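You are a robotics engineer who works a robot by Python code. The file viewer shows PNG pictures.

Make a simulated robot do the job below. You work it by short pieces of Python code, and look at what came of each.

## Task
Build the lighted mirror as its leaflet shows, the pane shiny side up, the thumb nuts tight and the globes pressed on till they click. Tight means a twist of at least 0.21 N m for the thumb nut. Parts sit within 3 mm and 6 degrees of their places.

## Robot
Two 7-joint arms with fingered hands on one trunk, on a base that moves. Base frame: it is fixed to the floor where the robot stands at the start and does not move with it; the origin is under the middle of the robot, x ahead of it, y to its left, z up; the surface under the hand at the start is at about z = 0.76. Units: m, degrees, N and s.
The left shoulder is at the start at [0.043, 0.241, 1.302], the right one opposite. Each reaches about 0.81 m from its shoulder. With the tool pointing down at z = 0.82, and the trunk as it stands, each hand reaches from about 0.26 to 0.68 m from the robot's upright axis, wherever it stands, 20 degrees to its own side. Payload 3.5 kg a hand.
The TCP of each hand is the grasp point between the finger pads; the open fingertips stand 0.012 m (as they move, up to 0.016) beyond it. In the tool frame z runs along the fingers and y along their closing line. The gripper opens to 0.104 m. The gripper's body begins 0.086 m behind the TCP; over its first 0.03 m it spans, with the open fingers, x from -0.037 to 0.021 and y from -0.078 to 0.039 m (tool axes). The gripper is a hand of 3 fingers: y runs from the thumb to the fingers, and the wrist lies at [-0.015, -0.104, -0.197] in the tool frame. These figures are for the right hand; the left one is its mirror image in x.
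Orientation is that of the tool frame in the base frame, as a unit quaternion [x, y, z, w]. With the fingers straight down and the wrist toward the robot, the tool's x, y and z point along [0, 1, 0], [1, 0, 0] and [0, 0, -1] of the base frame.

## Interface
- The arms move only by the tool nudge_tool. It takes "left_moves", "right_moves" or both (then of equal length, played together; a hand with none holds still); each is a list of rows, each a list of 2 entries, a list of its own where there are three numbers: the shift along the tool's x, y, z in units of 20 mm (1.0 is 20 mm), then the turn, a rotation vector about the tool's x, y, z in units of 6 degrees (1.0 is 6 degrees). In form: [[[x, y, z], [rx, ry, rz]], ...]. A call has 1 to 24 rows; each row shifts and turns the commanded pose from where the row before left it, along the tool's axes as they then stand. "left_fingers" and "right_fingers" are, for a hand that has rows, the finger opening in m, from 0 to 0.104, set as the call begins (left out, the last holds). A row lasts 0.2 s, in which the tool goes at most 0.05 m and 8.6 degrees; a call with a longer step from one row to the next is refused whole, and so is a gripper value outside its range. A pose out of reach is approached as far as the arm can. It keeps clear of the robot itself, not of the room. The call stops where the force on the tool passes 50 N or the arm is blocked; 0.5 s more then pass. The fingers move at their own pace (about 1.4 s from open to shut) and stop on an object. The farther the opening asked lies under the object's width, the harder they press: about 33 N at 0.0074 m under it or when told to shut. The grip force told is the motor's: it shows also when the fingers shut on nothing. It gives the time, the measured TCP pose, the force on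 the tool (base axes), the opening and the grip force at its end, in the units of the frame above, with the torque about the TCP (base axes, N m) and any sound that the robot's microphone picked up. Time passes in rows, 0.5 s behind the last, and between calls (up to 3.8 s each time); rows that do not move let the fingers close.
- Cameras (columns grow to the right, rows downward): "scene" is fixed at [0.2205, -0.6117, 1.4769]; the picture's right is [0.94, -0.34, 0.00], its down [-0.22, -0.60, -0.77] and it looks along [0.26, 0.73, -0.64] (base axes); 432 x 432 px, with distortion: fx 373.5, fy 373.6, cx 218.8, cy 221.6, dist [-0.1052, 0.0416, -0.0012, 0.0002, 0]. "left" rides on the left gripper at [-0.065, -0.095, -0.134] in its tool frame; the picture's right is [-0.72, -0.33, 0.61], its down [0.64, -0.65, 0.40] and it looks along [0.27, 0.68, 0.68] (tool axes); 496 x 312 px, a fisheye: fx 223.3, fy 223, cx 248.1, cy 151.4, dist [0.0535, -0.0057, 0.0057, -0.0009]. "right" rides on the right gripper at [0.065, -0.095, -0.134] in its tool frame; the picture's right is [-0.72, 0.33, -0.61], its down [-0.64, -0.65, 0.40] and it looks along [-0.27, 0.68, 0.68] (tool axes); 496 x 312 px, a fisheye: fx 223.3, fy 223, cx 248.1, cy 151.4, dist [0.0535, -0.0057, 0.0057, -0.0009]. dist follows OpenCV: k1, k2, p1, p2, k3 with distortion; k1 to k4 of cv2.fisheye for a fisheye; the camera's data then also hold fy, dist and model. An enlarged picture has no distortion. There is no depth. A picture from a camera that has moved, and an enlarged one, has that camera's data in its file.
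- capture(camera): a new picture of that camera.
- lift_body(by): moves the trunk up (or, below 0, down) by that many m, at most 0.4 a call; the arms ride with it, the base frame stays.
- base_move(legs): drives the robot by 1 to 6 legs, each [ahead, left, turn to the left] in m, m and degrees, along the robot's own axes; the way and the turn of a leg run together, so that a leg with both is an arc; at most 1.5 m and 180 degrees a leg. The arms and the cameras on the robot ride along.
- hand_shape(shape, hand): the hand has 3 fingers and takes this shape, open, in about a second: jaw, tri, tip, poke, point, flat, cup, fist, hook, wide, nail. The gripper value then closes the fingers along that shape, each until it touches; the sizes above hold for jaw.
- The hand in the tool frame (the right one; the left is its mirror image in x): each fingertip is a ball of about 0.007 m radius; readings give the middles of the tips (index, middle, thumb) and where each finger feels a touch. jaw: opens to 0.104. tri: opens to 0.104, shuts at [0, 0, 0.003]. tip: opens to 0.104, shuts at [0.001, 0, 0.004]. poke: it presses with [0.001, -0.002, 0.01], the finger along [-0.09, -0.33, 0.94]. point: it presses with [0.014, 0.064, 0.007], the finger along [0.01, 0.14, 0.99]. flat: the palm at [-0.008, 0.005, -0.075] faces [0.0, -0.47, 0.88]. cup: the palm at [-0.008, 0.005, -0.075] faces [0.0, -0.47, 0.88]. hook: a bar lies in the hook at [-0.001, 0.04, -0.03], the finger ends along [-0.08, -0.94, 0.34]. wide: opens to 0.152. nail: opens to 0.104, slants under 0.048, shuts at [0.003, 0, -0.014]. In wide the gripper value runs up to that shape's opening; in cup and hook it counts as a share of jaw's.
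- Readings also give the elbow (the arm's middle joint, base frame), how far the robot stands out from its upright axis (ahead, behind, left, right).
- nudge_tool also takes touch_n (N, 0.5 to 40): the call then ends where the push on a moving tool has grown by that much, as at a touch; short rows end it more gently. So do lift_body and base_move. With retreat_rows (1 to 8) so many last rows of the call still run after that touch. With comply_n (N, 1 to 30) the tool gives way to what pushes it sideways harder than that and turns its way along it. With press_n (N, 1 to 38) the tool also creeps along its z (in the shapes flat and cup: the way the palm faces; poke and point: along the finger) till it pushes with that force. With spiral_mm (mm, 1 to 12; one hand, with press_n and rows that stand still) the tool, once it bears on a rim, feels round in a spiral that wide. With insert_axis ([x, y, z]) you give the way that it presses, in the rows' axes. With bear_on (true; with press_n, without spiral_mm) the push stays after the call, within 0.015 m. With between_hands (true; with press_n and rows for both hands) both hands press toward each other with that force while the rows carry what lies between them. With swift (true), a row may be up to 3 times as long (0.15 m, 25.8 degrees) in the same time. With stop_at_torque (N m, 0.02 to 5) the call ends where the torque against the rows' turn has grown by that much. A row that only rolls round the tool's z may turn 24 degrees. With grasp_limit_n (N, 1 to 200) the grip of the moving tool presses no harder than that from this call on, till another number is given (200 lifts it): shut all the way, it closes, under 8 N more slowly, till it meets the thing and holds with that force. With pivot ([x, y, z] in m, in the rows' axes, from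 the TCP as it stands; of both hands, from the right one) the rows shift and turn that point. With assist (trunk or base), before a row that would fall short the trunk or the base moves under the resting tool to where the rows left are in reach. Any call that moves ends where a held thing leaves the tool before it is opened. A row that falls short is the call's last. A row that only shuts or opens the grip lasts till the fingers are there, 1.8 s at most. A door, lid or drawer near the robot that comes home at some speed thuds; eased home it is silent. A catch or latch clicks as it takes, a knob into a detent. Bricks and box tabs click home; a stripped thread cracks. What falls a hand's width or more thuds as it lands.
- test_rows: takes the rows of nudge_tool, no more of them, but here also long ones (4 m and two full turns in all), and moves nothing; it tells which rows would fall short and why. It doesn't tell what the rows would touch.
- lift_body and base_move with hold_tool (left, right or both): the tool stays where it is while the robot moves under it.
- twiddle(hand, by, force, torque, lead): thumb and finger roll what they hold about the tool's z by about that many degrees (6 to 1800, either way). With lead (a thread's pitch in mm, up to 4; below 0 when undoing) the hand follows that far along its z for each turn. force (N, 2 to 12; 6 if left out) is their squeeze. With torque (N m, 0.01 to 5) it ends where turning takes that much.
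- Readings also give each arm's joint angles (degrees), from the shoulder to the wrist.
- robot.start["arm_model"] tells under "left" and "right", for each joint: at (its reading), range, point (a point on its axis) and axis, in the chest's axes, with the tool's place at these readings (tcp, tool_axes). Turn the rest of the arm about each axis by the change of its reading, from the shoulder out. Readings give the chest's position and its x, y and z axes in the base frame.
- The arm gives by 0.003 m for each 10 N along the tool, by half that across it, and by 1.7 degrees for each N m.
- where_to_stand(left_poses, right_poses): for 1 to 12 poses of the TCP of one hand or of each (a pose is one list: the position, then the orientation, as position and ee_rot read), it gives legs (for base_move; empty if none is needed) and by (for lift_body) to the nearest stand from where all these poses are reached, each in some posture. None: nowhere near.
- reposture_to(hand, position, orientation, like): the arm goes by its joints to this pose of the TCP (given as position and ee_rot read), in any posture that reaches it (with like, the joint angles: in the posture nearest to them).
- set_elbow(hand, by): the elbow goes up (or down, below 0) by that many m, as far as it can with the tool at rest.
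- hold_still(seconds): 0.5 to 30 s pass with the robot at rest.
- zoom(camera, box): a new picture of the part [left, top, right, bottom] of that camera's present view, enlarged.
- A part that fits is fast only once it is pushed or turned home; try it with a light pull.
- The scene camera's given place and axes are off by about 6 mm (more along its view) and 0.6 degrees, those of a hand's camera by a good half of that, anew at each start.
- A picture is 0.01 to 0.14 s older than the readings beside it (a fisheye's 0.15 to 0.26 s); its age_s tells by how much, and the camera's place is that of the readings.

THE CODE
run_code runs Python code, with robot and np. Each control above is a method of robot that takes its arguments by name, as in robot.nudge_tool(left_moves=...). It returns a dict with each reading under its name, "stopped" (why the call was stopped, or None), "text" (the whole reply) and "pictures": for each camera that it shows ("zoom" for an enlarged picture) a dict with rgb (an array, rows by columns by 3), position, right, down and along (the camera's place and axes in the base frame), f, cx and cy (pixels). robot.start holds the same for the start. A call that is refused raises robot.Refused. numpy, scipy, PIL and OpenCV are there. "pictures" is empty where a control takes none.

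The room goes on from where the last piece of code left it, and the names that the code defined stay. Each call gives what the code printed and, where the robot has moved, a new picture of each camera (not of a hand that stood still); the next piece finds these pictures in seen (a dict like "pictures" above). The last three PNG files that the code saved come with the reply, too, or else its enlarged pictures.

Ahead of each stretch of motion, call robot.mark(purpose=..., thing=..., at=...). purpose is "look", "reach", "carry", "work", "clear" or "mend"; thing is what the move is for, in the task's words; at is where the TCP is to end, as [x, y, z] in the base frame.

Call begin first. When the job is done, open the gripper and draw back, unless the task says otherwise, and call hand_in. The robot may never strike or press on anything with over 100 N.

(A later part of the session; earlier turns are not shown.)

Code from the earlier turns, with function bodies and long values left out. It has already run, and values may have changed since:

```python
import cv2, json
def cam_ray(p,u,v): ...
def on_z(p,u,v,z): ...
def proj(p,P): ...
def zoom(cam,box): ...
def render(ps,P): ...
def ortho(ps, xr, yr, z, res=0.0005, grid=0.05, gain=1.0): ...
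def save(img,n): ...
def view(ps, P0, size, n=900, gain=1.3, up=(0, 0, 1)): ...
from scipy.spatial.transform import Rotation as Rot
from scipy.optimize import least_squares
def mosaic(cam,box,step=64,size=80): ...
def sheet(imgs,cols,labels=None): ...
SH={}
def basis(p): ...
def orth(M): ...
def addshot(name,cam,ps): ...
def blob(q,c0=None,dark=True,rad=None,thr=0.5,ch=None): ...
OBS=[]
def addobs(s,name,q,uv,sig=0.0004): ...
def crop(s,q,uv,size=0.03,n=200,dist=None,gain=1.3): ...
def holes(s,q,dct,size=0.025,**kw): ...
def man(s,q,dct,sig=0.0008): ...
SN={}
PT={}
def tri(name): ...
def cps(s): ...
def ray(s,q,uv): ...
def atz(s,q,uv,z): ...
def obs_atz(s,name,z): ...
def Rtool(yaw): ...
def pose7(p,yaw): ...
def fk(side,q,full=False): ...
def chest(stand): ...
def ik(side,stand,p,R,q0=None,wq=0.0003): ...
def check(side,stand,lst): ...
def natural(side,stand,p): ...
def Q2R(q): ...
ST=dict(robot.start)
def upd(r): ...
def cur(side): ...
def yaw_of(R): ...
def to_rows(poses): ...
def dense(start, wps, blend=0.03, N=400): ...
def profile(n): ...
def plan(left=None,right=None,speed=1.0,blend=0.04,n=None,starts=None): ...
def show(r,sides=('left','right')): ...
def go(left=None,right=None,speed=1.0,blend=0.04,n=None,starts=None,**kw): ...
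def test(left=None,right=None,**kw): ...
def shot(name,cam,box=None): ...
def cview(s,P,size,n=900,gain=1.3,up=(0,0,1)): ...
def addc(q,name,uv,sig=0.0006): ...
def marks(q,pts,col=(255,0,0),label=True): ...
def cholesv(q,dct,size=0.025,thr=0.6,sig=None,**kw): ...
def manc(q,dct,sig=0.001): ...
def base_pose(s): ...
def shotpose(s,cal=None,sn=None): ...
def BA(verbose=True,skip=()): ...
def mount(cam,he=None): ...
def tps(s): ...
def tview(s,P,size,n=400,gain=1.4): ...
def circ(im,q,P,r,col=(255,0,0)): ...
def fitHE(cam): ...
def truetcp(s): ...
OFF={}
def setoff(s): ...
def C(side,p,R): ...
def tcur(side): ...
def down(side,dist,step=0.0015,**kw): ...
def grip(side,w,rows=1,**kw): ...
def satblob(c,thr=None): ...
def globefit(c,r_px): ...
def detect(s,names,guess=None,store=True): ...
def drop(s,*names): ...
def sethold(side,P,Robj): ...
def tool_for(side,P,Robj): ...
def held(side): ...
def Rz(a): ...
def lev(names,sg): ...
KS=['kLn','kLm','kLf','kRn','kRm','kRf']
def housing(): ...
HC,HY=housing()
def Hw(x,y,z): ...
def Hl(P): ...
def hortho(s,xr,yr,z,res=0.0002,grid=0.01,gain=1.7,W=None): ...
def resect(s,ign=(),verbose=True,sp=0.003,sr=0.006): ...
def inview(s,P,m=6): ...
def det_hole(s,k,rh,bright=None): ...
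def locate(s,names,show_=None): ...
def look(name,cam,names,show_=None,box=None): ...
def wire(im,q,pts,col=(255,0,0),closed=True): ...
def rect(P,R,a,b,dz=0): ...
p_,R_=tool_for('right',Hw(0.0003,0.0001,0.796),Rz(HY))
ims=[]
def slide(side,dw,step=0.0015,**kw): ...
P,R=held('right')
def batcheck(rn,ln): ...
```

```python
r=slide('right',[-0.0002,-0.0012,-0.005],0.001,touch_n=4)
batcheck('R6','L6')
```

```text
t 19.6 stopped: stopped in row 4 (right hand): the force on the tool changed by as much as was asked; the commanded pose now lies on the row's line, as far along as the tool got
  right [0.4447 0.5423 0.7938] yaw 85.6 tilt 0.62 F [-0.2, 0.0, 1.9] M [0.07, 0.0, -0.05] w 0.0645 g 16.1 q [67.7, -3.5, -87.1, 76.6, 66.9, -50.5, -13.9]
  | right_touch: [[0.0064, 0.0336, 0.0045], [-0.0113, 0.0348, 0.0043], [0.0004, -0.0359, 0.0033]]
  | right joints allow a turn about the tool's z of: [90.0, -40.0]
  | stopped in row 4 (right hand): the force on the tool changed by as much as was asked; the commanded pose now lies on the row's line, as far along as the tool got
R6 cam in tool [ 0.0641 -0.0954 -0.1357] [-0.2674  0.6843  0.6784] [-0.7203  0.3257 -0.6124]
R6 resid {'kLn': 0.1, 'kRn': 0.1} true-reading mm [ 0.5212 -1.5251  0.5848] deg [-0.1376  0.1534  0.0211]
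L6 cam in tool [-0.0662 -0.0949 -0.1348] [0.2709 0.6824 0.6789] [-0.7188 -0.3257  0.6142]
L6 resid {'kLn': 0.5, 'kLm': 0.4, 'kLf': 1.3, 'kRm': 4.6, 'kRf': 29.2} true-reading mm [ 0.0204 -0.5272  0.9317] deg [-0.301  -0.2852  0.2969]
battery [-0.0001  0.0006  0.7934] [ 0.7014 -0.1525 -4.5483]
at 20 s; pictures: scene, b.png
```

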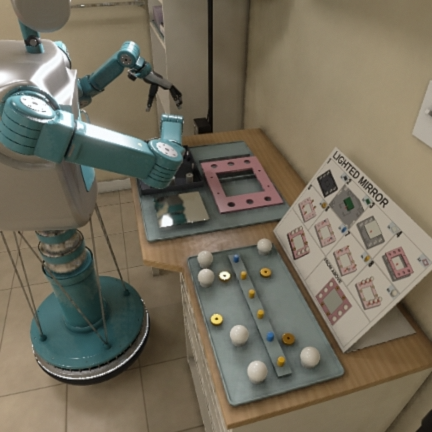

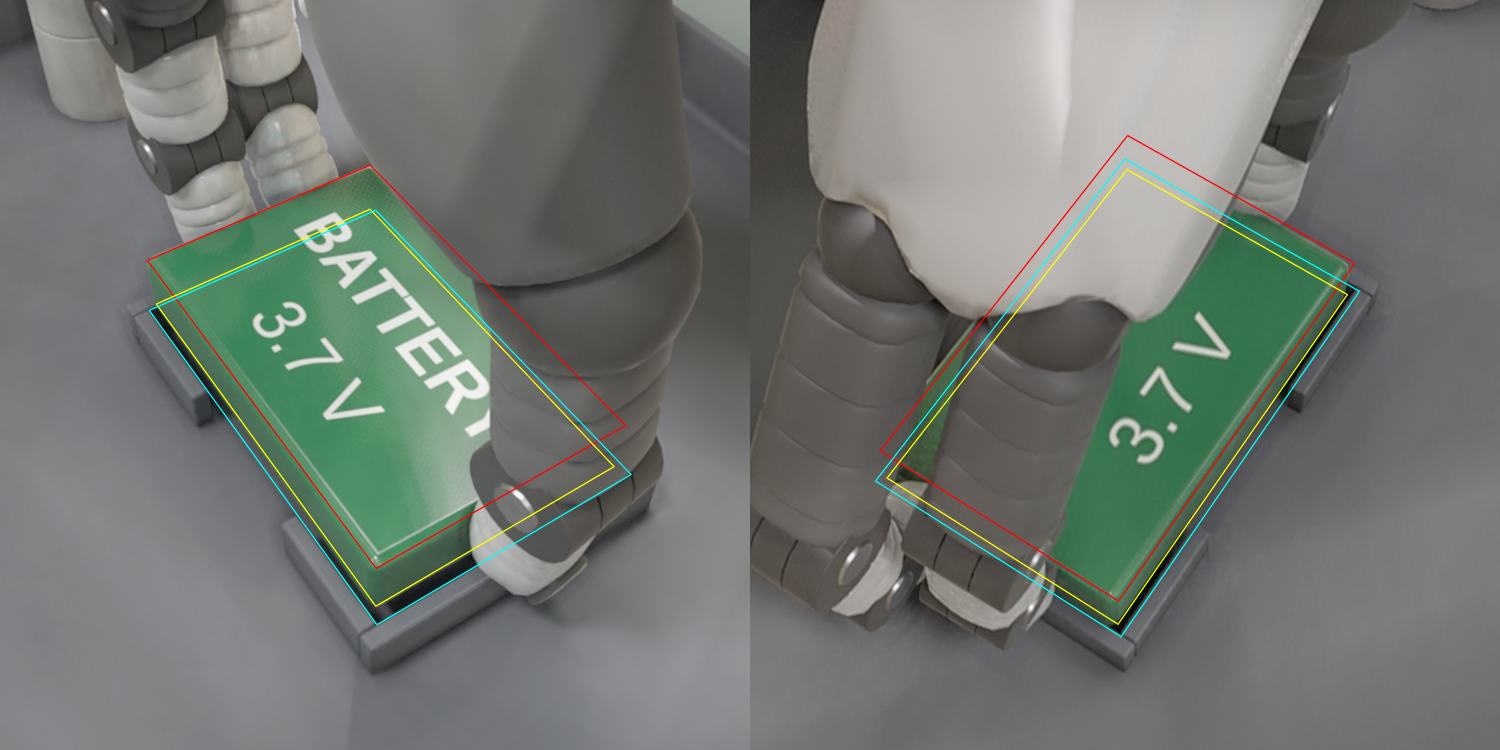

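```python
robot.mark(purpose='clear',thing='battery',at=[0.56,0.15,0.90])
r=grip('right',0.082)
look('L7','left',['kLn','kLm','kLf'],None,[290,0,496,312]); look('R7','right',['kLn','kRn'])
ims=[]
for s in('R7','L7'):
    q=cview(s,Hw(0,0,0.785),0.12,750,gain=1.8); im=q['rgb'].copy(); wire(im,q,rect(Hw(0.0003,0.0001,0.7845),Rz(HY),0.0435,0.0684)); ims.append(im)
save(sheet(ims,2),'b.png')
```

```text
t 20.7 stopped: None
  right [0.4443 0.5427 0.7936] yaw 85.6 tilt 0.23 F [0.0, -0.5, 0.1] M [0.03, -0.02, 0.01] w 0.0818 g 0.0 q [67.9, -3.9, -87.2, 76.2, 67.0, -51.0, -13.8]
  | left_mean force: [-0.12, 0.09, 0.04]
  | right_mean force: [-0.02, -0.04, 0.61]
  | right joints allow a turn about the tool's z of: [90.0, -40.0]
  tips [[0.0056, 0.048, 0.003], [-0.0109, 0.0472, 0.0044], [-0.0005, -0.0484, 0.0029]]
L7 cam in tool [-0.0662 -0.0949 -0.1348] [0.2709 0.6825 0.6788] [-0.7188 -0.3257  0.6143]
L7 resid {'kLn': 0.1, 'kLm': 0.1, 'kLf': 0.1} true-reading mm [ 1.1152 -1.5547  1.7724] deg [0.1319 0.1831 0.1414]
R7 cam in tool [ 0.0645 -0.0955 -0.1363] [-0.2687  0.6821  0.6801] [-0.7186  0.3283 -0.6131]
R7 resid {'kLn': 0.0, 'kRn': 0.1} true-reading mm [ 0.1751 -0.8837  0.7485] deg [-0.329   0.0276  0.0211]
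at 21 s; pictures: scene, right, b.png
```

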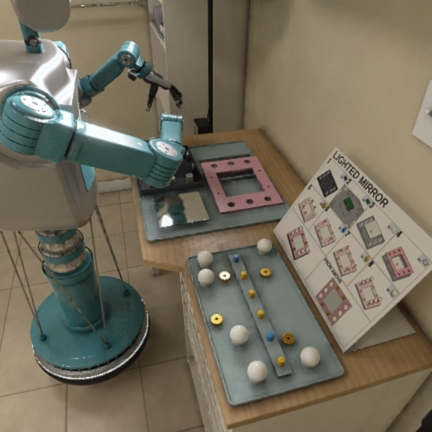

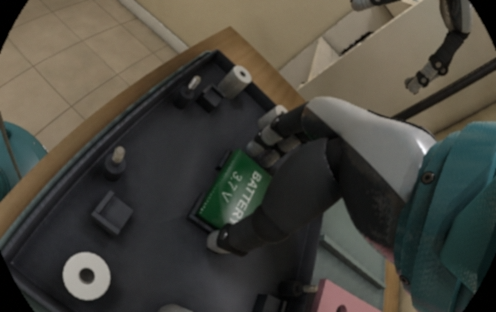

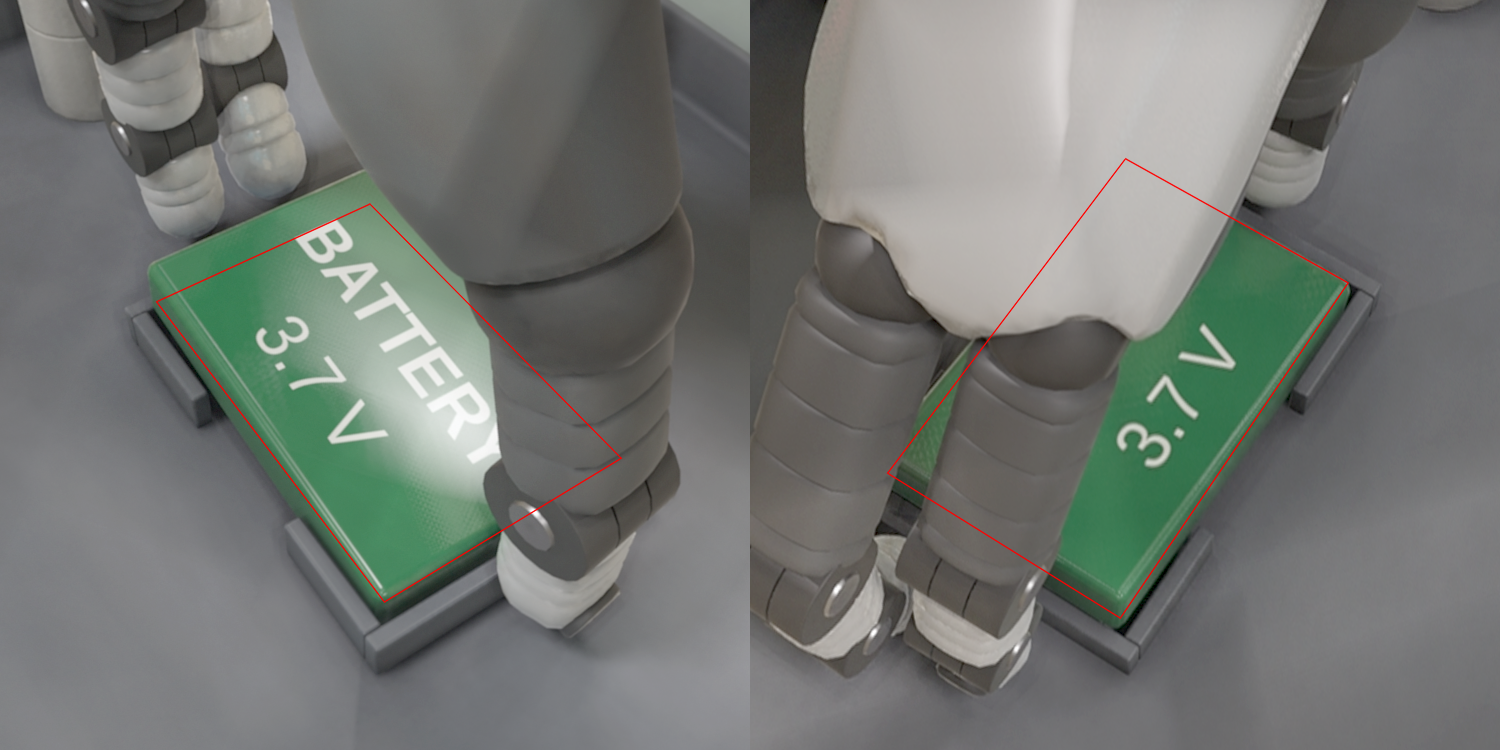

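```python
def tri2(*qs):
    A=np.zeros((3,3));b=np.zeros(3);rs=[]
    for q,uv in qs:
        dd=cam_ray(q,*uv); M=np.eye(3)-np.outer(dd,dd); A+=M; b+=M@q['position']; rs.append((q['position'],M))
    P=np.linalg.solve(A,b); return P,max(np.linalg.norm(M@(P-o)) for o,M in rs)
q1=cview('R7',Hw(0,0,0.785),0.12,750,gain=1.8); q2=cview('L7',Hw(0,0,0.785),0.12,750,gain=1.8)
for a_,b_ in (((149,264),(372,600)),((382,600),(599,281))):
    P,er=tri2((q1,a_),(q2,b_)); print(Hl(P),er)
p_,R_=tcur('right'); print([Hl(p_+R_@np.array(t)) for t in ST['right_fingertips']])
save(sheet([cview(s,Hw(-0.02,0.035,0.785),0.04,600,gain=1.8)['rgb'] for s in('R7','L7')],2),'a.png')
```

```text
[-0.0216  0.0342  0.7934] 0.00024692577306889736
[-0.0217 -0.0341  0.7852] 5.4672030799075456e-05
[array([-0.0081,  0.0495,  0.7913]), array([0.0084, 0.0488, 0.7899]), array([-0.0017, -0.0469,  0.7915])]
at 21 s; pictures: a.png
```

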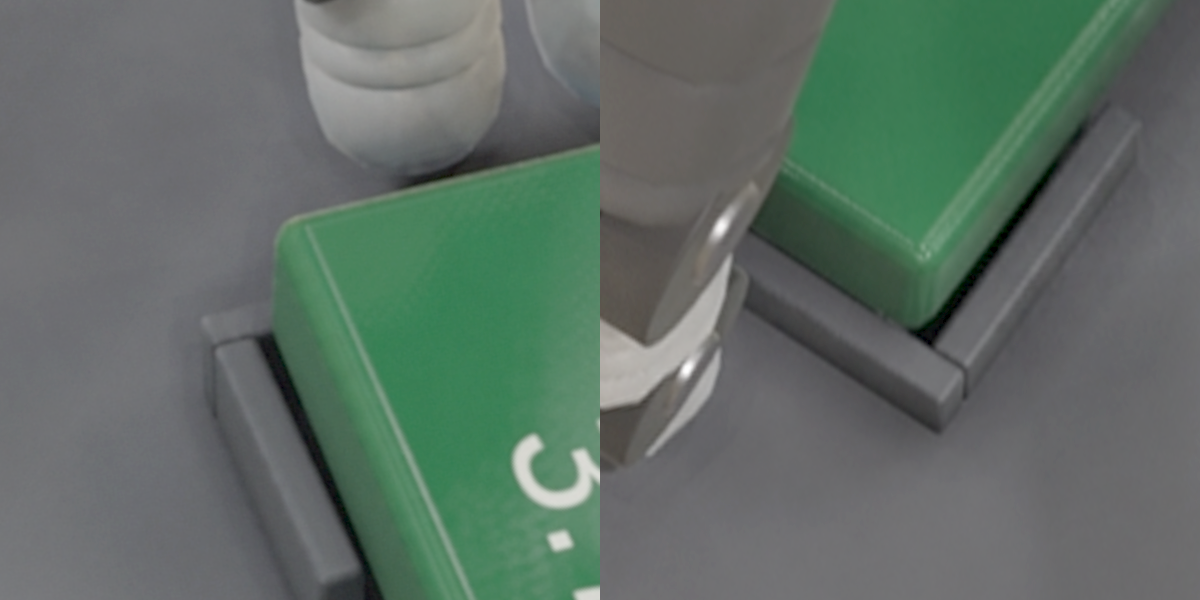

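```python
robot.mark(purpose='mend',thing='battery',at=[0.444,0.533,0.795])
v=Rz(HY)@np.array([0,-0.0092,0.0012])
r=slide('right',v,0.0012,touch_n=2.5)
look('L8','left',['kLn','kLm','kLf'],None,[290,0,496,312]); look('R8','right',['kLn','kRn'])
ims=[]
for s in('R8','L8'):
    q=cview(s,Hw(0,0,0.785),0.12,750,gain=1.8); im=q['rgb'].copy(); wire(im,q,rect(Hw(0.0003,0.0001,0.7852),Rz(HY),0.0435,0.0684)); ims.append(im)
save(sheet(ims,2),'b.png'); p_,R_=tcur('right'); print([Hl(p_+R_@np.array(t)) for t in ST['right_fingertips']])
```

```text
t 22.6 stopped: None
  right [0.4425 0.5354 0.7954] yaw 85.6 tilt 0.23 F [-0.1, -0.2, -0.2] M [-0.01, 0.02, 0.01] w 0.082 g 0.0 q [68.0, -2.3, -87.0, 78.3, 67.0, -51.4, -13.4]
  | right joints allow a turn about the tool's z of: [90.0, -50.0]
L8 cam in tool [-0.0662 -0.0949 -0.1348] [0.2708 0.6825 0.6789] [-0.7188 -0.3257  0.6142]
L8 resid {'kLn': 0.1, 'kLm': 0.1, 'kLf': 0.1} true-reading mm [ 1.1472 -1.6117  1.7452] deg [0.125  0.1877 0.1386]
R8 cam in tool [ 0.0634 -0.0953 -0.1359] [-0.2682  0.6827  0.6797] [-0.7185  0.3283 -0.6132]
R8 resid {'kLn': 0.0, 'kRn': 0.1} true-reading mm [ 1.898  -1.5644  1.2515] deg [-0.2807  0.0139  0.0325]
[array([-0.0076,  0.0416,  0.7936]), array([0.0085, 0.0414, 0.7924]), array([-0.0011, -0.0548,  0.7938])]
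at 23 s; pictures: scene, right, b.png
```

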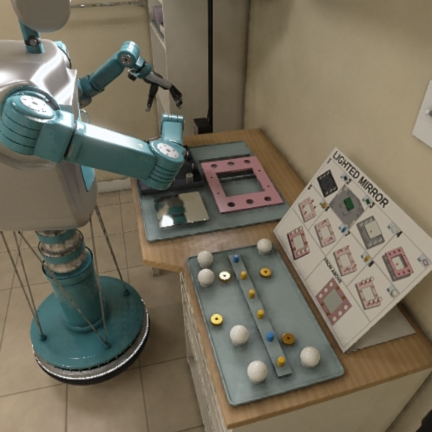

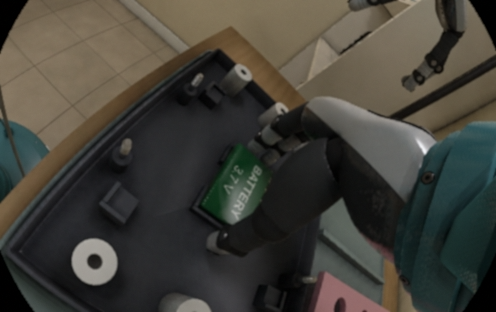

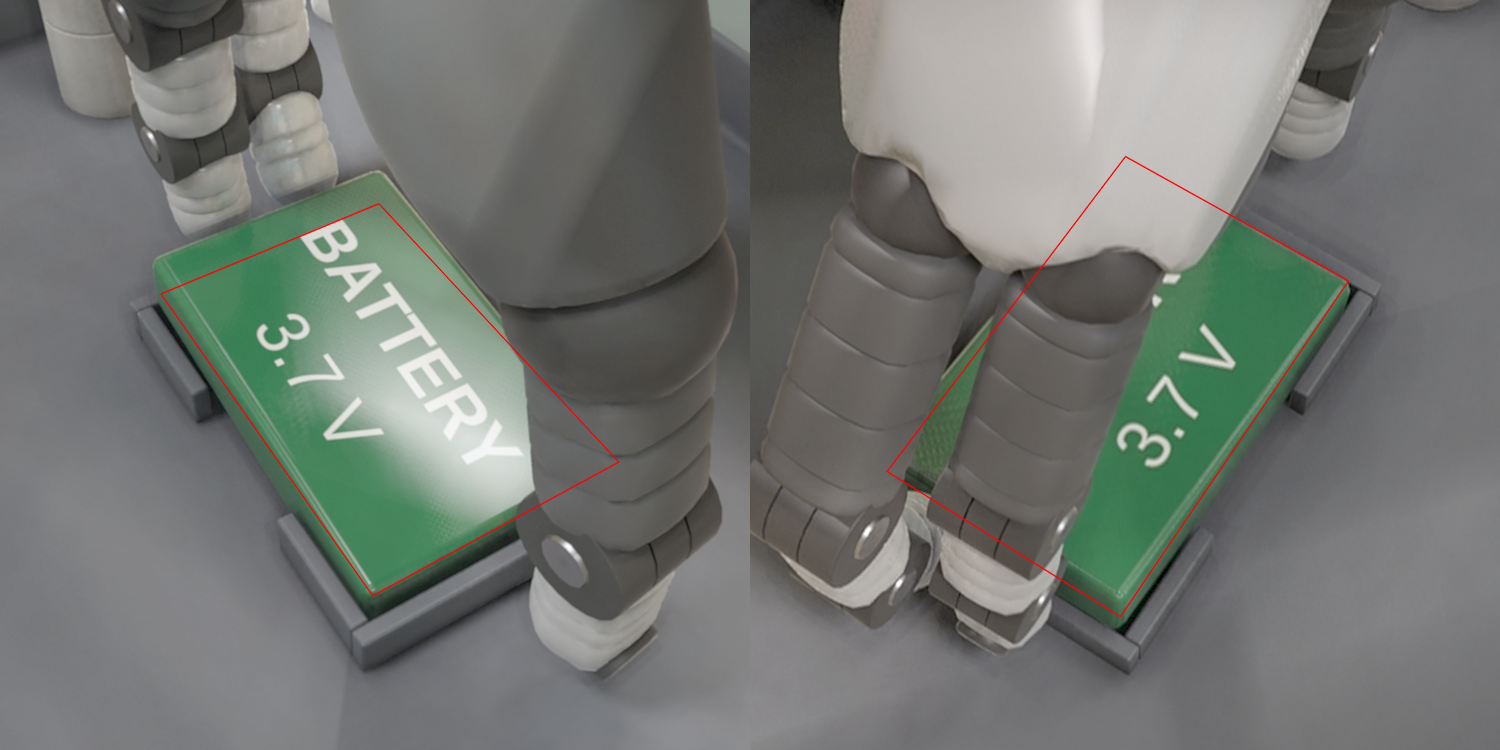

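```python
v=Rz(HY)@np.array([0,-0.003,-0.0008])
r=slide('right',v,0.0008,touch_n=2.5)
def batlook(k):
    look('L%d'%k,'left',['kLn','kLm','kLf'],None,[290,0,496,312]); look('R%d'%k,'right',['kLn','kRn'])
    ims=[]
    for s in('R%d'%k,'L%d'%k):
        q=cview(s,Hw(0,0,0.785),0.12,750,gain=1.8); im=q['rgb'].copy(); wire(im,q,rect(Hw(0.0003,0.0001,0.7852),Rz(HY),0.0435,0.0684)); ims.append(im)
    save(sheet(ims,2),'b.png'); p_,R_=tcur('right'); print([Hl(p_+R_@np.array(t)) for t in ST['right_fingertips']])
batlook(9)
```

```text
t 23.8 stopped: None
  right [0.4437 0.5297 0.7942] yaw 85.6 tilt 0.26 F [0.8, 0.5, 0.7] M [0.05, 0.01, 0.03] w 0.0821 g 0.1 q [67.8, -1.5, -87.0, 79.1, 66.8, -51.3, -13.4]
  | right_touch: [[0.006, 0.044, 0.0083], [-0.0102, 0.0444, 0.008], -]
  | right joints allow a turn about the tool's z of: [90.0, -50.0]
L9 cam in tool [-0.0663 -0.0949 -0.1348] [0.2708 0.6825 0.6789] [-0.7188 -0.3257  0.6142]
L9 resid {'kLn': 0.0, 'kLm': 0.1, 'kLf': 0.0} true-reading mm [ 1.1135 -1.6801  1.7371] deg [0.126  0.1862 0.142 ]
R9 cam in tool [ 0.0648 -0.0948 -0.1379] [-0.2687  0.6823  0.6799] [-0.7194  0.3272 -0.6127]
R9 resid {'kLn': 0.1, 'kRn': 0.1} true-reading mm [ 0.7533 -0.2189  1.7805] deg [-0.3191  0.0526  0.0143]
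[array([-0.0072,  0.0372,  0.7929]), array([0.0089, 0.0371, 0.7917]), array([-0.0007, -0.0592,  0.7932])]
at 24 s; pictures: scene, right, b.png
```

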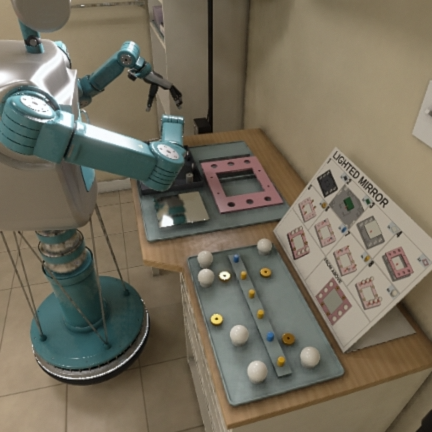

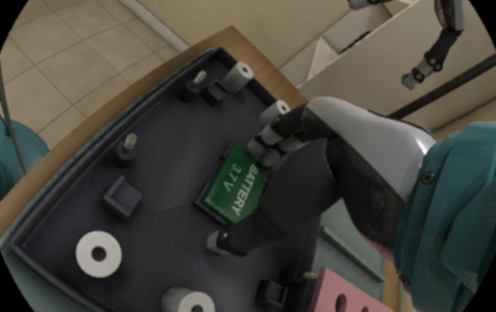

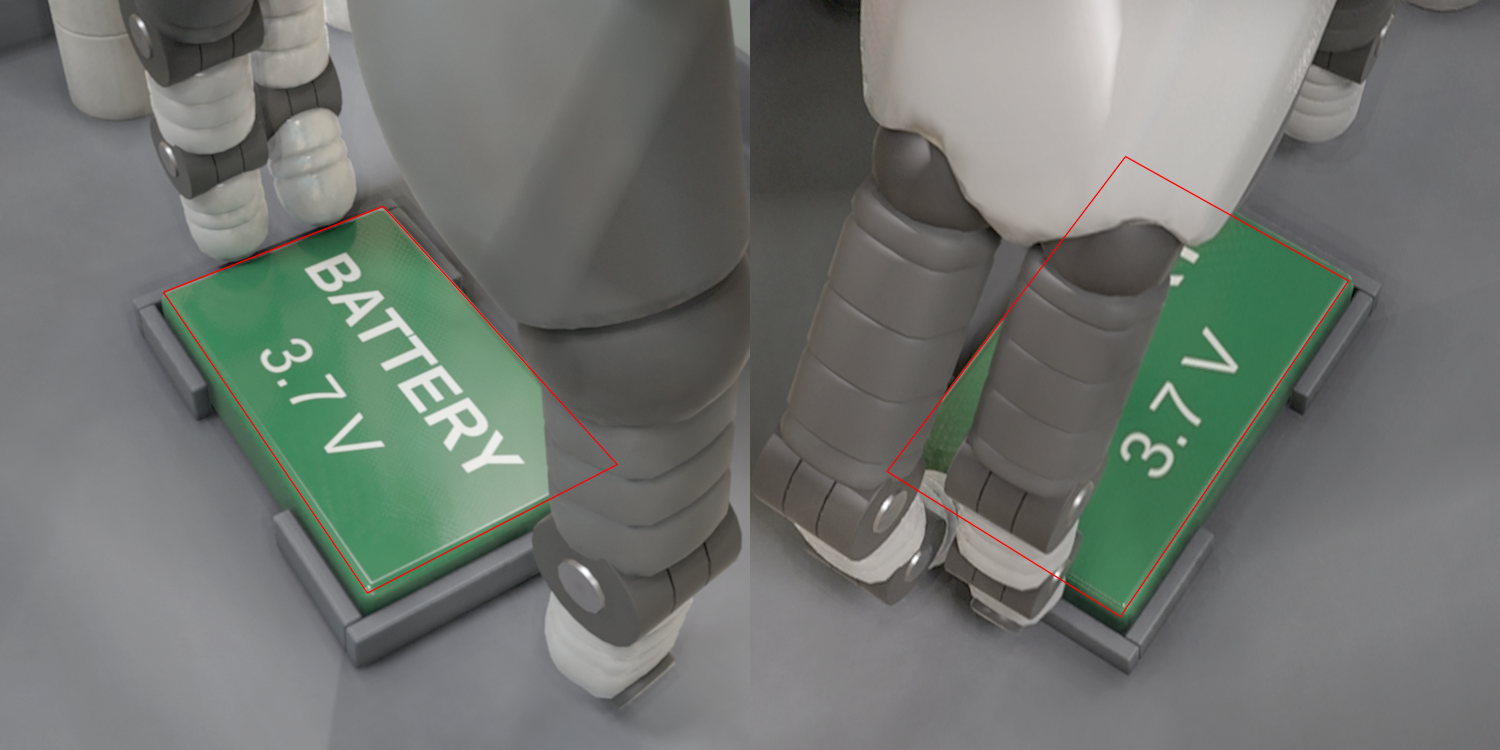

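```python
print({k:PT[k] for k in('pFL','pFR','pNL')})
PC=(PT['pFR']+PT['pNL'])/2; print(PC)
robot.mark(purpose='reach',thing='pane',at=[0.4285,0.2875,0.772])
r=upd(robot.hand_shape(shape='wide',hand='left')); show(r,['left']); print(ST['left_fingertips'])
pr,Rr=cur('right')
Rw=[(pr+[0,0.002,0.075],Rr),C('right',(0.58,0.13,0.90),85.4)]
Lw=[C('left',(0.47,0.66,0.92),-4.6),C('left',(0.4285,0.2875,0.835),-4.6)]
test(left=Lw,right=Rw,speed=0.9)
```

```text
{'pFL': array([0.5086, 0.3561, 0.7831]), 'pFR': array([0.4967, 0.2069, 0.7831]), 'pNL': array([0.3596, 0.3689, 0.7832])}
[0.4282 0.2879 0.7831]
t 24.7 stopped: None
  left [0.4852 0.7126 0.9348] yaw -5.3 tilt 0.11 F [-0.6, -0.5, 0.4] M [0.0, 0.01, 0.03] w 0.1506 g 0.1 q [8.1, 49.1, 13.9, 136.2, 46.7, -93.6, 25.9]
  | right_touch: [[0.0055, 0.0439, 0.0076], [-0.0105, 0.0443, 0.008], -]
[[-0.006, 0.082, -0.0146], [0.0113, 0.0821, -0.0124], [-0.0004, -0.0832, -0.0142]]
14 rows: left hand would fall short: row 4 (row 4: joint 4 at its end (1 is at the shoulder); short by 0.013 m and 0.0 degrees; the last pose is in reach with the trunk moved by 0.05 m; with assist the robot looks for a place from which the rows are in reach)
left fingertips at the last pose, as now bent (base frame): [[0.51, 0.275, 0.848], [0.511, 0.292, 0.846], [0.346, 0.295, 0.848]]
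right fingertips at the last pose, as now bent (base frame): [[0.577, 0.18, 0.896], [0.594, 0.18, 0.896], [0.575, 0.083, 0.897]]
at 25 s; pictures: scene, left
```

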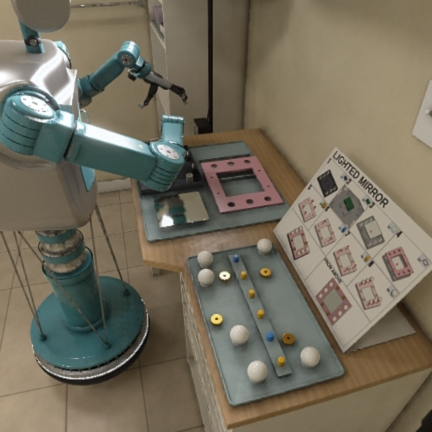

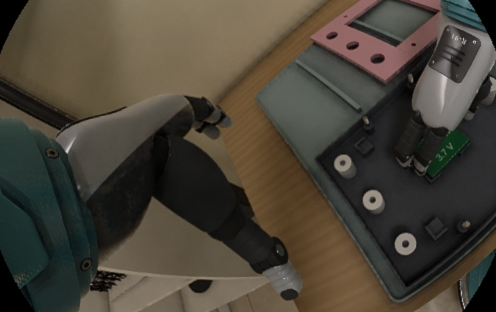

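```python
Z=[[0,0,0],[0,0,0]]
def both(left,right,dl=0,dr=0,sl=0.9,sr=0.9,blend=0.04):
    a=[Z]*dl+plan(left=left,speed=sl,blend=blend)['left_moves']; b=[Z]*dr+plan(right=right,speed=sr,blend=blend)['right_moves']; n=max(len(a),len(b))
    return {'left_moves':a+[Z]*(n-len(a)),'right_moves':b+[Z]*(n-len(b))}
def trace(m):
    out={}
    for k,rows in m.items():
        p,R=cur(k[:-6]); L_=[]
        for sh,rv in rows: p=p+R@np.array(sh)*0.02; R=R@Rot.from_rotvec(np.radians(np.array(rv)*6)).as_matrix(); L_.append(p)
        out[k]=np.array(L_)
    return out
def run(m,**kw):
    r=upd(robot.nudge_tool(**m,**kw)); show(r,[k[:-6] for k in m]); return r
Lw=[C('left',(0.485,0.60,0.86),-4.6),C('left',(0.4283,0.2879,0.815),-4.7)]
m=both(Lw,Rw,dl=4); t=trace(m); print(np.hstack([t['left_moves'],t['right_moves']])); print(robot.test_rows(**m)['text'])
```

```text
[[0.4852 0.7126 0.9348 0.4437 0.5301 0.812 ]
 [0.4852 0.7126 0.9348 0.4442 0.5294 0.8454]
 [0.4852 0.7126 0.9348 0.4532 0.5034 0.8704]
 [0.4852 0.7126 0.9348 0.4658 0.4662 0.8739]
 [0.485  0.6977 0.9245 0.4784 0.4288 0.8766]
 [0.4847 0.6697 0.9052 0.491  0.3915 0.8793]
 [0.4843 0.6366 0.8824 0.5036 0.3542 0.882 ]
 [0.4823 0.6016 0.8631 0.5162 0.3169 0.8847]
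 [0.4769 0.5633 0.8527 0.5288 0.2795 0.8874]
 [0.4698 0.5242 0.8471 0.5414 0.2422 0.8901]
 [0.4627 0.4851 0.8415 0.554  0.2049 0.8928]
 [0.4556 0.446  0.8358 0.5666 0.1675 0.8955]
 [0.4485 0.4069 0.8302 0.5755 0.1414 0.8974]
 [0.4414 0.3678 0.8245 0.5792 0.1302 0.8982]
 [0.4343 0.3287 0.8189 0.5792 0.1302 0.8982]
 [0.4293 0.3013 0.815  0.5792 0.1302 0.8982]
 [0.4272 0.2896 0.8133 0.5792 0.1302 0.8982]]
every row is in reach
left fingertips at the last pose, as now bent (base frame): [[0.51, 0.276, 0.828], [0.511, 0.293, 0.826], [0.346, 0.296, 0.828]]
right fingertips at the last pose, as now bent (base frame): [[0.577, 0.18, 0.896], [0.594, 0.18, 0.896], [0.575, 0.083, 0.897]]
at 25 s; pictures: scene
```

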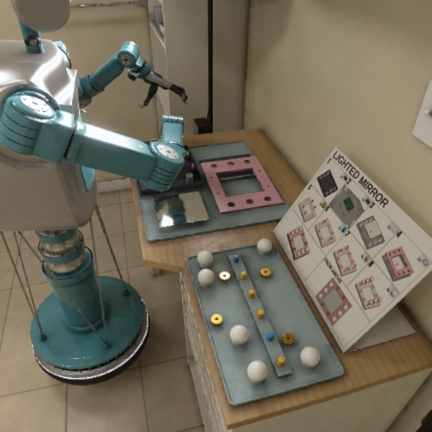

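```python
r=run(m,left_fingers=0.152,right_fingers=0.088); print(ST['left_fingertips'])
FH=['fh1','fh2','fh3','fh4']
look('L10','left',KS+FH+['g1','g2','e1'],'c.png',[130,0,496,312]); look('R10','right',KS+FH,None,[0,0,380,312])
qa=cview('L10',(0.44,0.28,0.783),0.30,1200,gain=1.4); save(marks(qa,PT),'a.png')
qb=cview('R10',(0.45,0.30,0.80),0.32,1200,gain=1.4); save(marks(qb,PT),'b.png')
```

```text
t 28.5 stopped: None
  left [0.4267 0.2876 0.8137] yaw -4.6 tilt 0.23 F [-0.2, 0.6, 0.1] M [-0.02, 0.0, -0.03] w 0.1515 g 0.2 q [33.7, -5.3, -65.2, 104.0, -13.8, -103.8, 61.8]
  right [0.5798 0.131  0.9001] yaw 85.6 tilt 0.23 F [0.8, 0.7, 0.2] M [-0.03, -0.01, -0.02] w 0.0883 g 0.0 q [77.5, 39.3, -65.6, 68.2, 105.1, -78.5, -68.6]
  | left joints allow a turn about the tool's z of: [200.0, -10.0]
  | right joints allow a turn about the tool's z of: [240.0, -50.0]
[[-0.006, 0.082, -0.0146], [0.0111, 0.0828, -0.0128], [0.0001, -0.0845, -0.0148]]
L10 cam in tool [-0.0657 -0.0949 -0.1337] [0.2697 0.6847 0.677 ] [-0.7189 -0.3246  0.6147]
L10 resid {'kRm': 0.6, 'kRf': 0.9, 'fh1': 0.6, 'fh3': 0.1, 'g2': 0.2} true-reading mm [3.3803 3.5353 1.9732] deg [0.271  0.05   0.1812]
R10 cam in tool [ 0.0636 -0.0945 -0.137 ] [-0.2695  0.6814  0.6805] [-0.7189  0.3278 -0.613 ]
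R10 resid {'fh1': 0.3, 'fh2': 0.3} true-reading mm [ 0.9187 -0.7035  1.677 ] deg [-0.3805 -0.0133  0.0459]
at 29 s; pictures: scene, right, left, c.png, a.png, b.png
```

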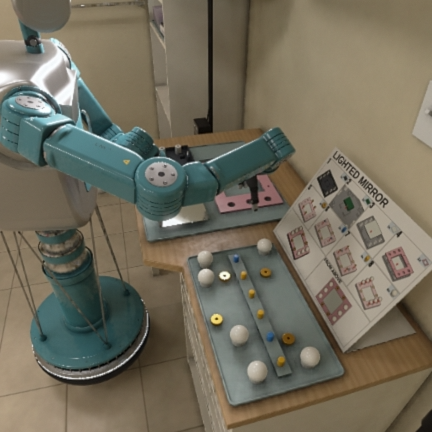

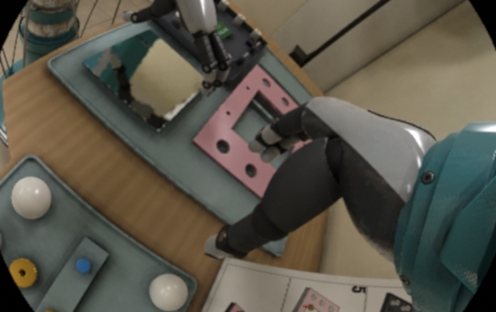

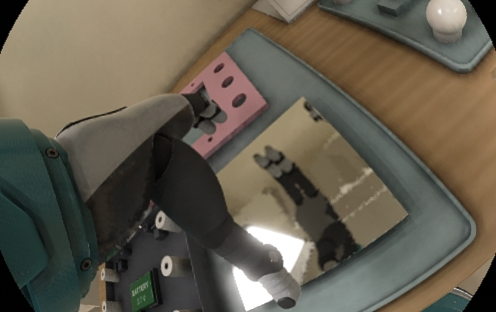

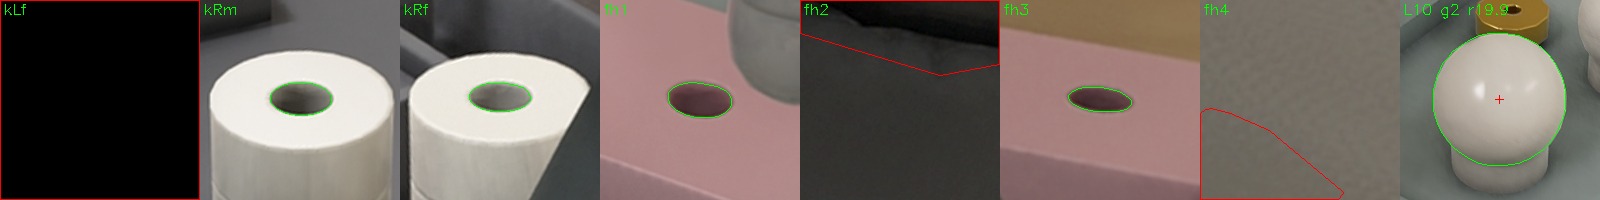

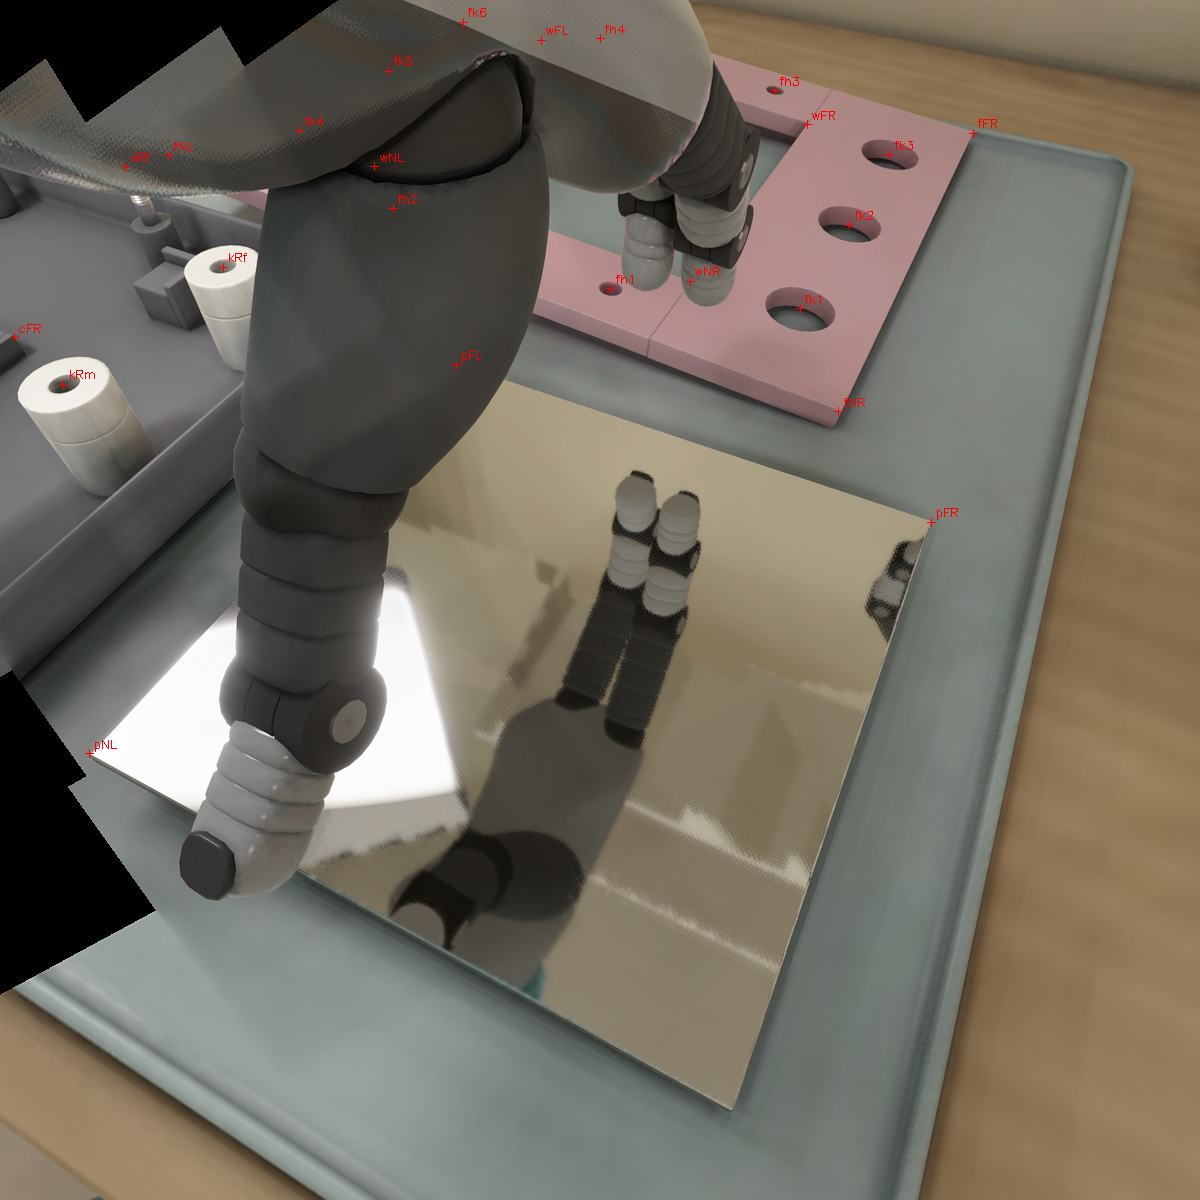

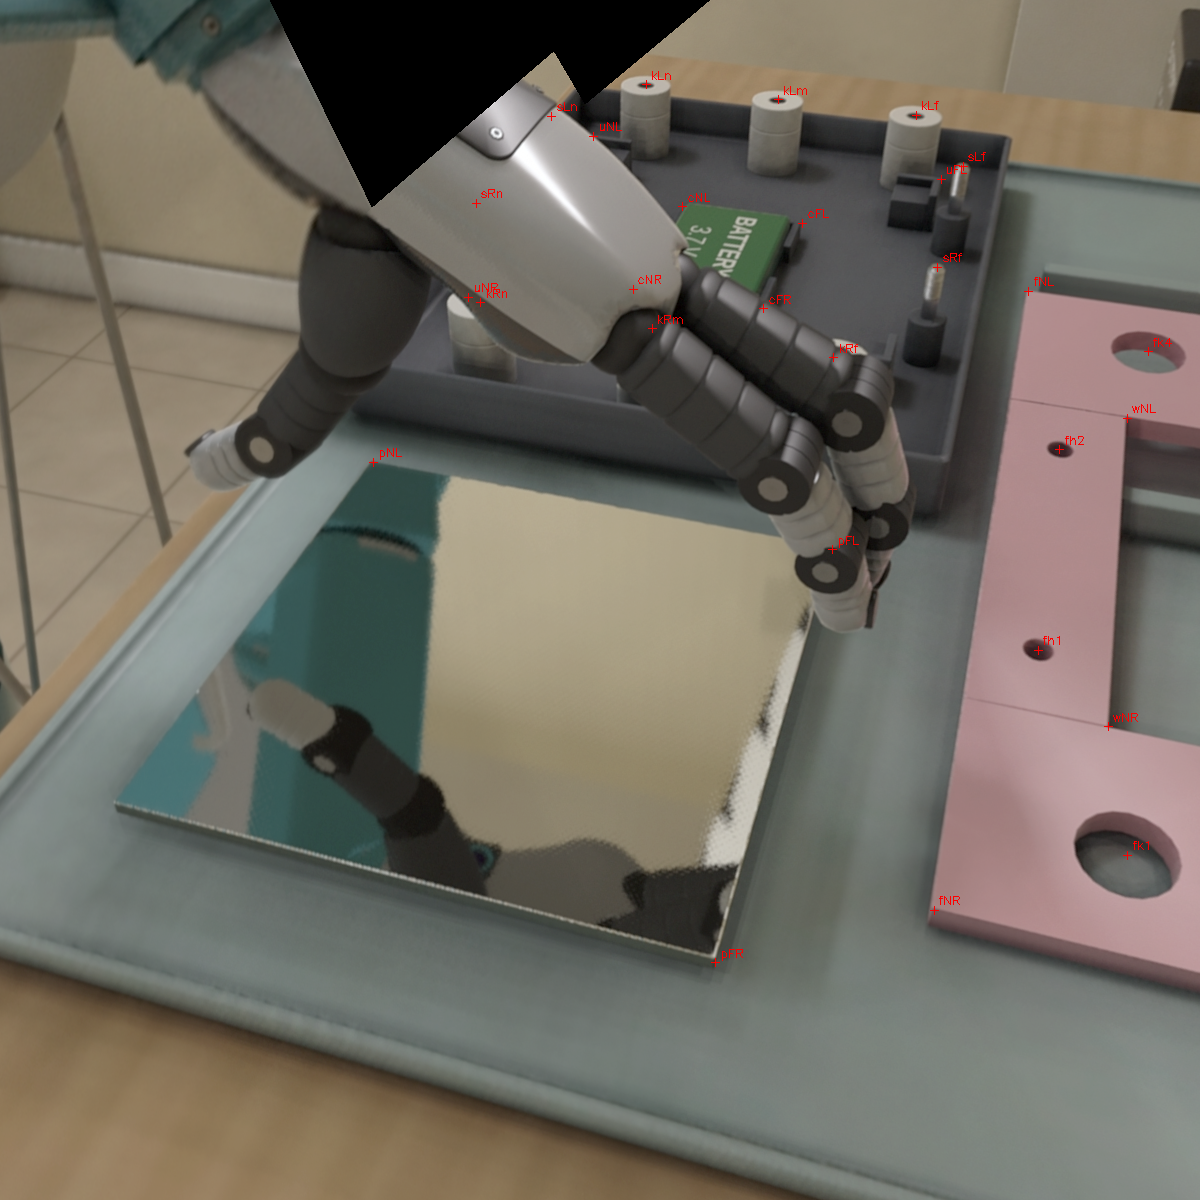

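```python
robot.mark(purpose='reach',thing='pane',at=[0.435,0.371,0.783])
r=upd(robot.hand_shape(shape='tip',hand='left')); show(r,['left']); print(ST['left_fingertips'])
look('R11','right',KS+FH,None,[0,0,380,312])
qb=cview('R11',(0.43,0.29,0.84),0.22,1000,gain=1.4); save(qb['rgb'],'b.png')
shot('L11','left',[100,0,496,312]); save(tview('L11',(0,0,-0.02),0.2,900)['rgb'],'a.png')
```

```text
t 29.4 stopped: None
  left [0.4268 0.2881 0.814 ] yaw -4.6 tilt 0.11 F [0.2, 0.2, -0.3] M [-0.05, -0.02, -0.01] w 0.0918 g 0.0 q [33.6, -5.2, -65.1, 104.3, -13.7, -103.7, 61.7]
[[-0.0005, 0.0581, 0.0021], [0.0087, -0.0032, -0.0431], [-0.001, -0.0607, 0.0007]]
R11 cam in tool [ 0.0637 -0.0944 -0.1369] [-0.2698  0.6816  0.6802] [-0.7187  0.3276 -0.6134]
R11 resid {'kRf': 0.2, 'fh1': 0.3, 'fh2': 0.4} true-reading mm [ 0.7633 -0.2169  0.8239] deg [-0.3552 -0.05    0.0062]
L11 cam in tool [-0.065  -0.0936 -0.1326] [0.2701 0.6827 0.679 ] [-0.7179 -0.3271  0.6144]
at 30 s; pictures: scene, left, b.png, a.png
```

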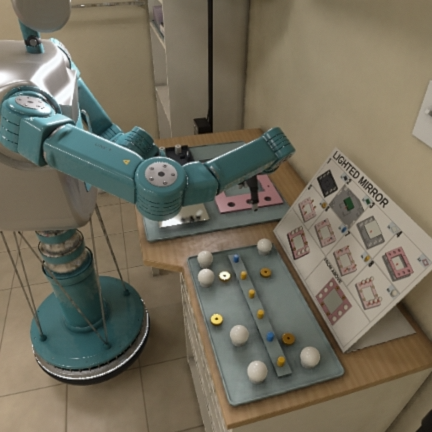

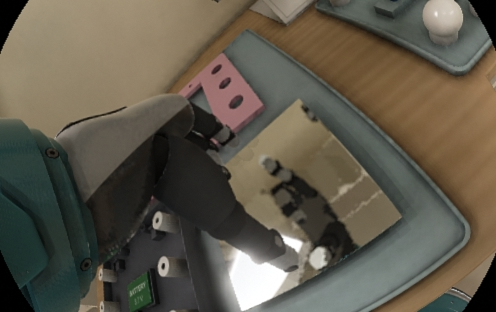

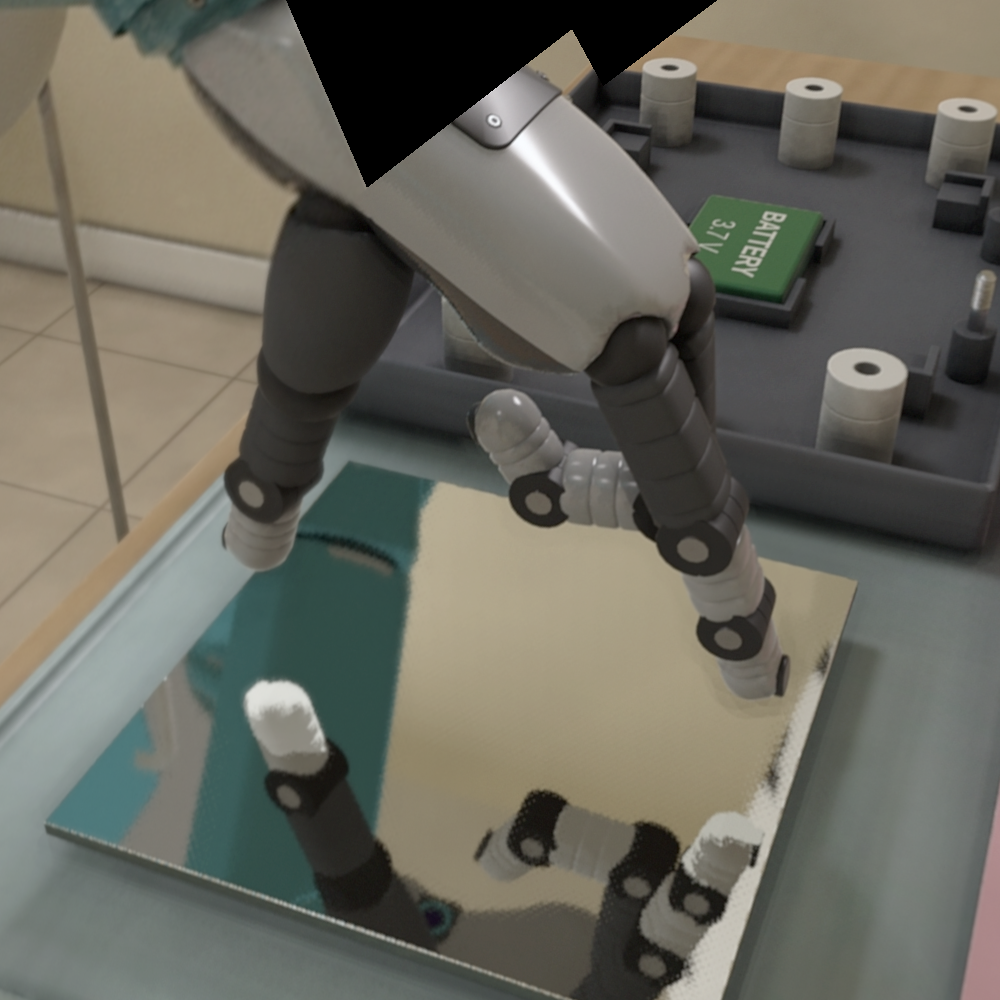

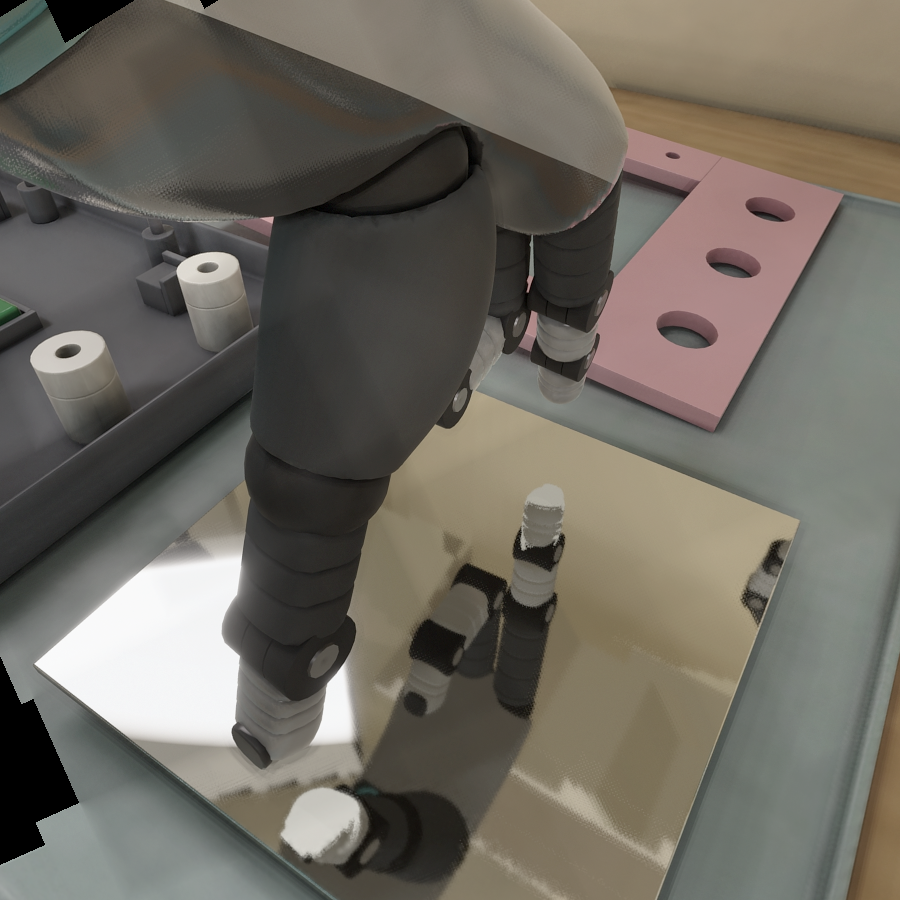

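```python
locate('L11',KS+FH+['g2'])
p_,R_=tcur('left')
qt=tview('L11',(0,0,-0.02),0.2,900)
qw=dict(qt); qw['position']=p_+R_@qt['position']
for k in('right','down','along'): qw[k]=R_@qt[k]
for nm,a_,b_ in [('mid DIP pin',(537,503),(459,398)),('idx PIP pin',(689,548),(606,293)),('idx DIP pin',(729,637),(594,355)),('thumb pin',(252,493),(322,660)),('idx tip',(752,672),(560,382)),('thumb tip',(258,540),(282,735))]:
    P,er=tri2((qb,a_),(qw,b_)); print(nm,R_.T@(P-p_),round(er*1000,2))
print(ST['left_fingertips'])
manc(qa,{'pNR':(732,1104),'pFR':(931,522),'pNL':(90,754)})
manc(qb,{'pNR':(46,827),'pFL':(857,581),'pNL':(348,463)})
qb10=cview('R10',(0.45,0.30,0.80),0.32,1200,gain=1.4); manc(qb10,{'pNR':(114,803),'pFR':(715,958)})
for n in('pNR','pFR','pNL','pFL'): PT[n]=tri(n); print(n,PT[n])
```

```text
L11 resid {'kLf': 0.3, 'kRm': 0.3, 'fh3': 0.2, 'g2': 0.2} true-reading mm [ 1.7376 -0.5176  1.0509] deg [0.0941 0.2237 0.0229]
mid DIP pin [ 0.0035  0.0097 -0.0261] 0.3
idx PIP pin [-0.0138  0.0483 -0.0384] 0.84
idx DIP pin [-0.0099  0.0574 -0.0138] 0.02
thumb pin [-0.0089 -0.055  -0.0189] 0.01
idx tip [0.0003 0.0617 0.0031] 0.28
thumb tip [-0.0003 -0.0619  0.0042] 1.47
[[-0.0005, 0.0581, 0.0021], [0.0087, -0.0032, -0.0431], [-0.001, -0.0607, 0.0007]]
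pNR [0.3479 0.2189 0.7835]
pFR [0.4966 0.207  0.7834]
pNL [0.3596 0.3678 0.7836]
pFL [0.5085 0.356  0.7833]
at 30 s; pictures: none, as the robot has not moved
```

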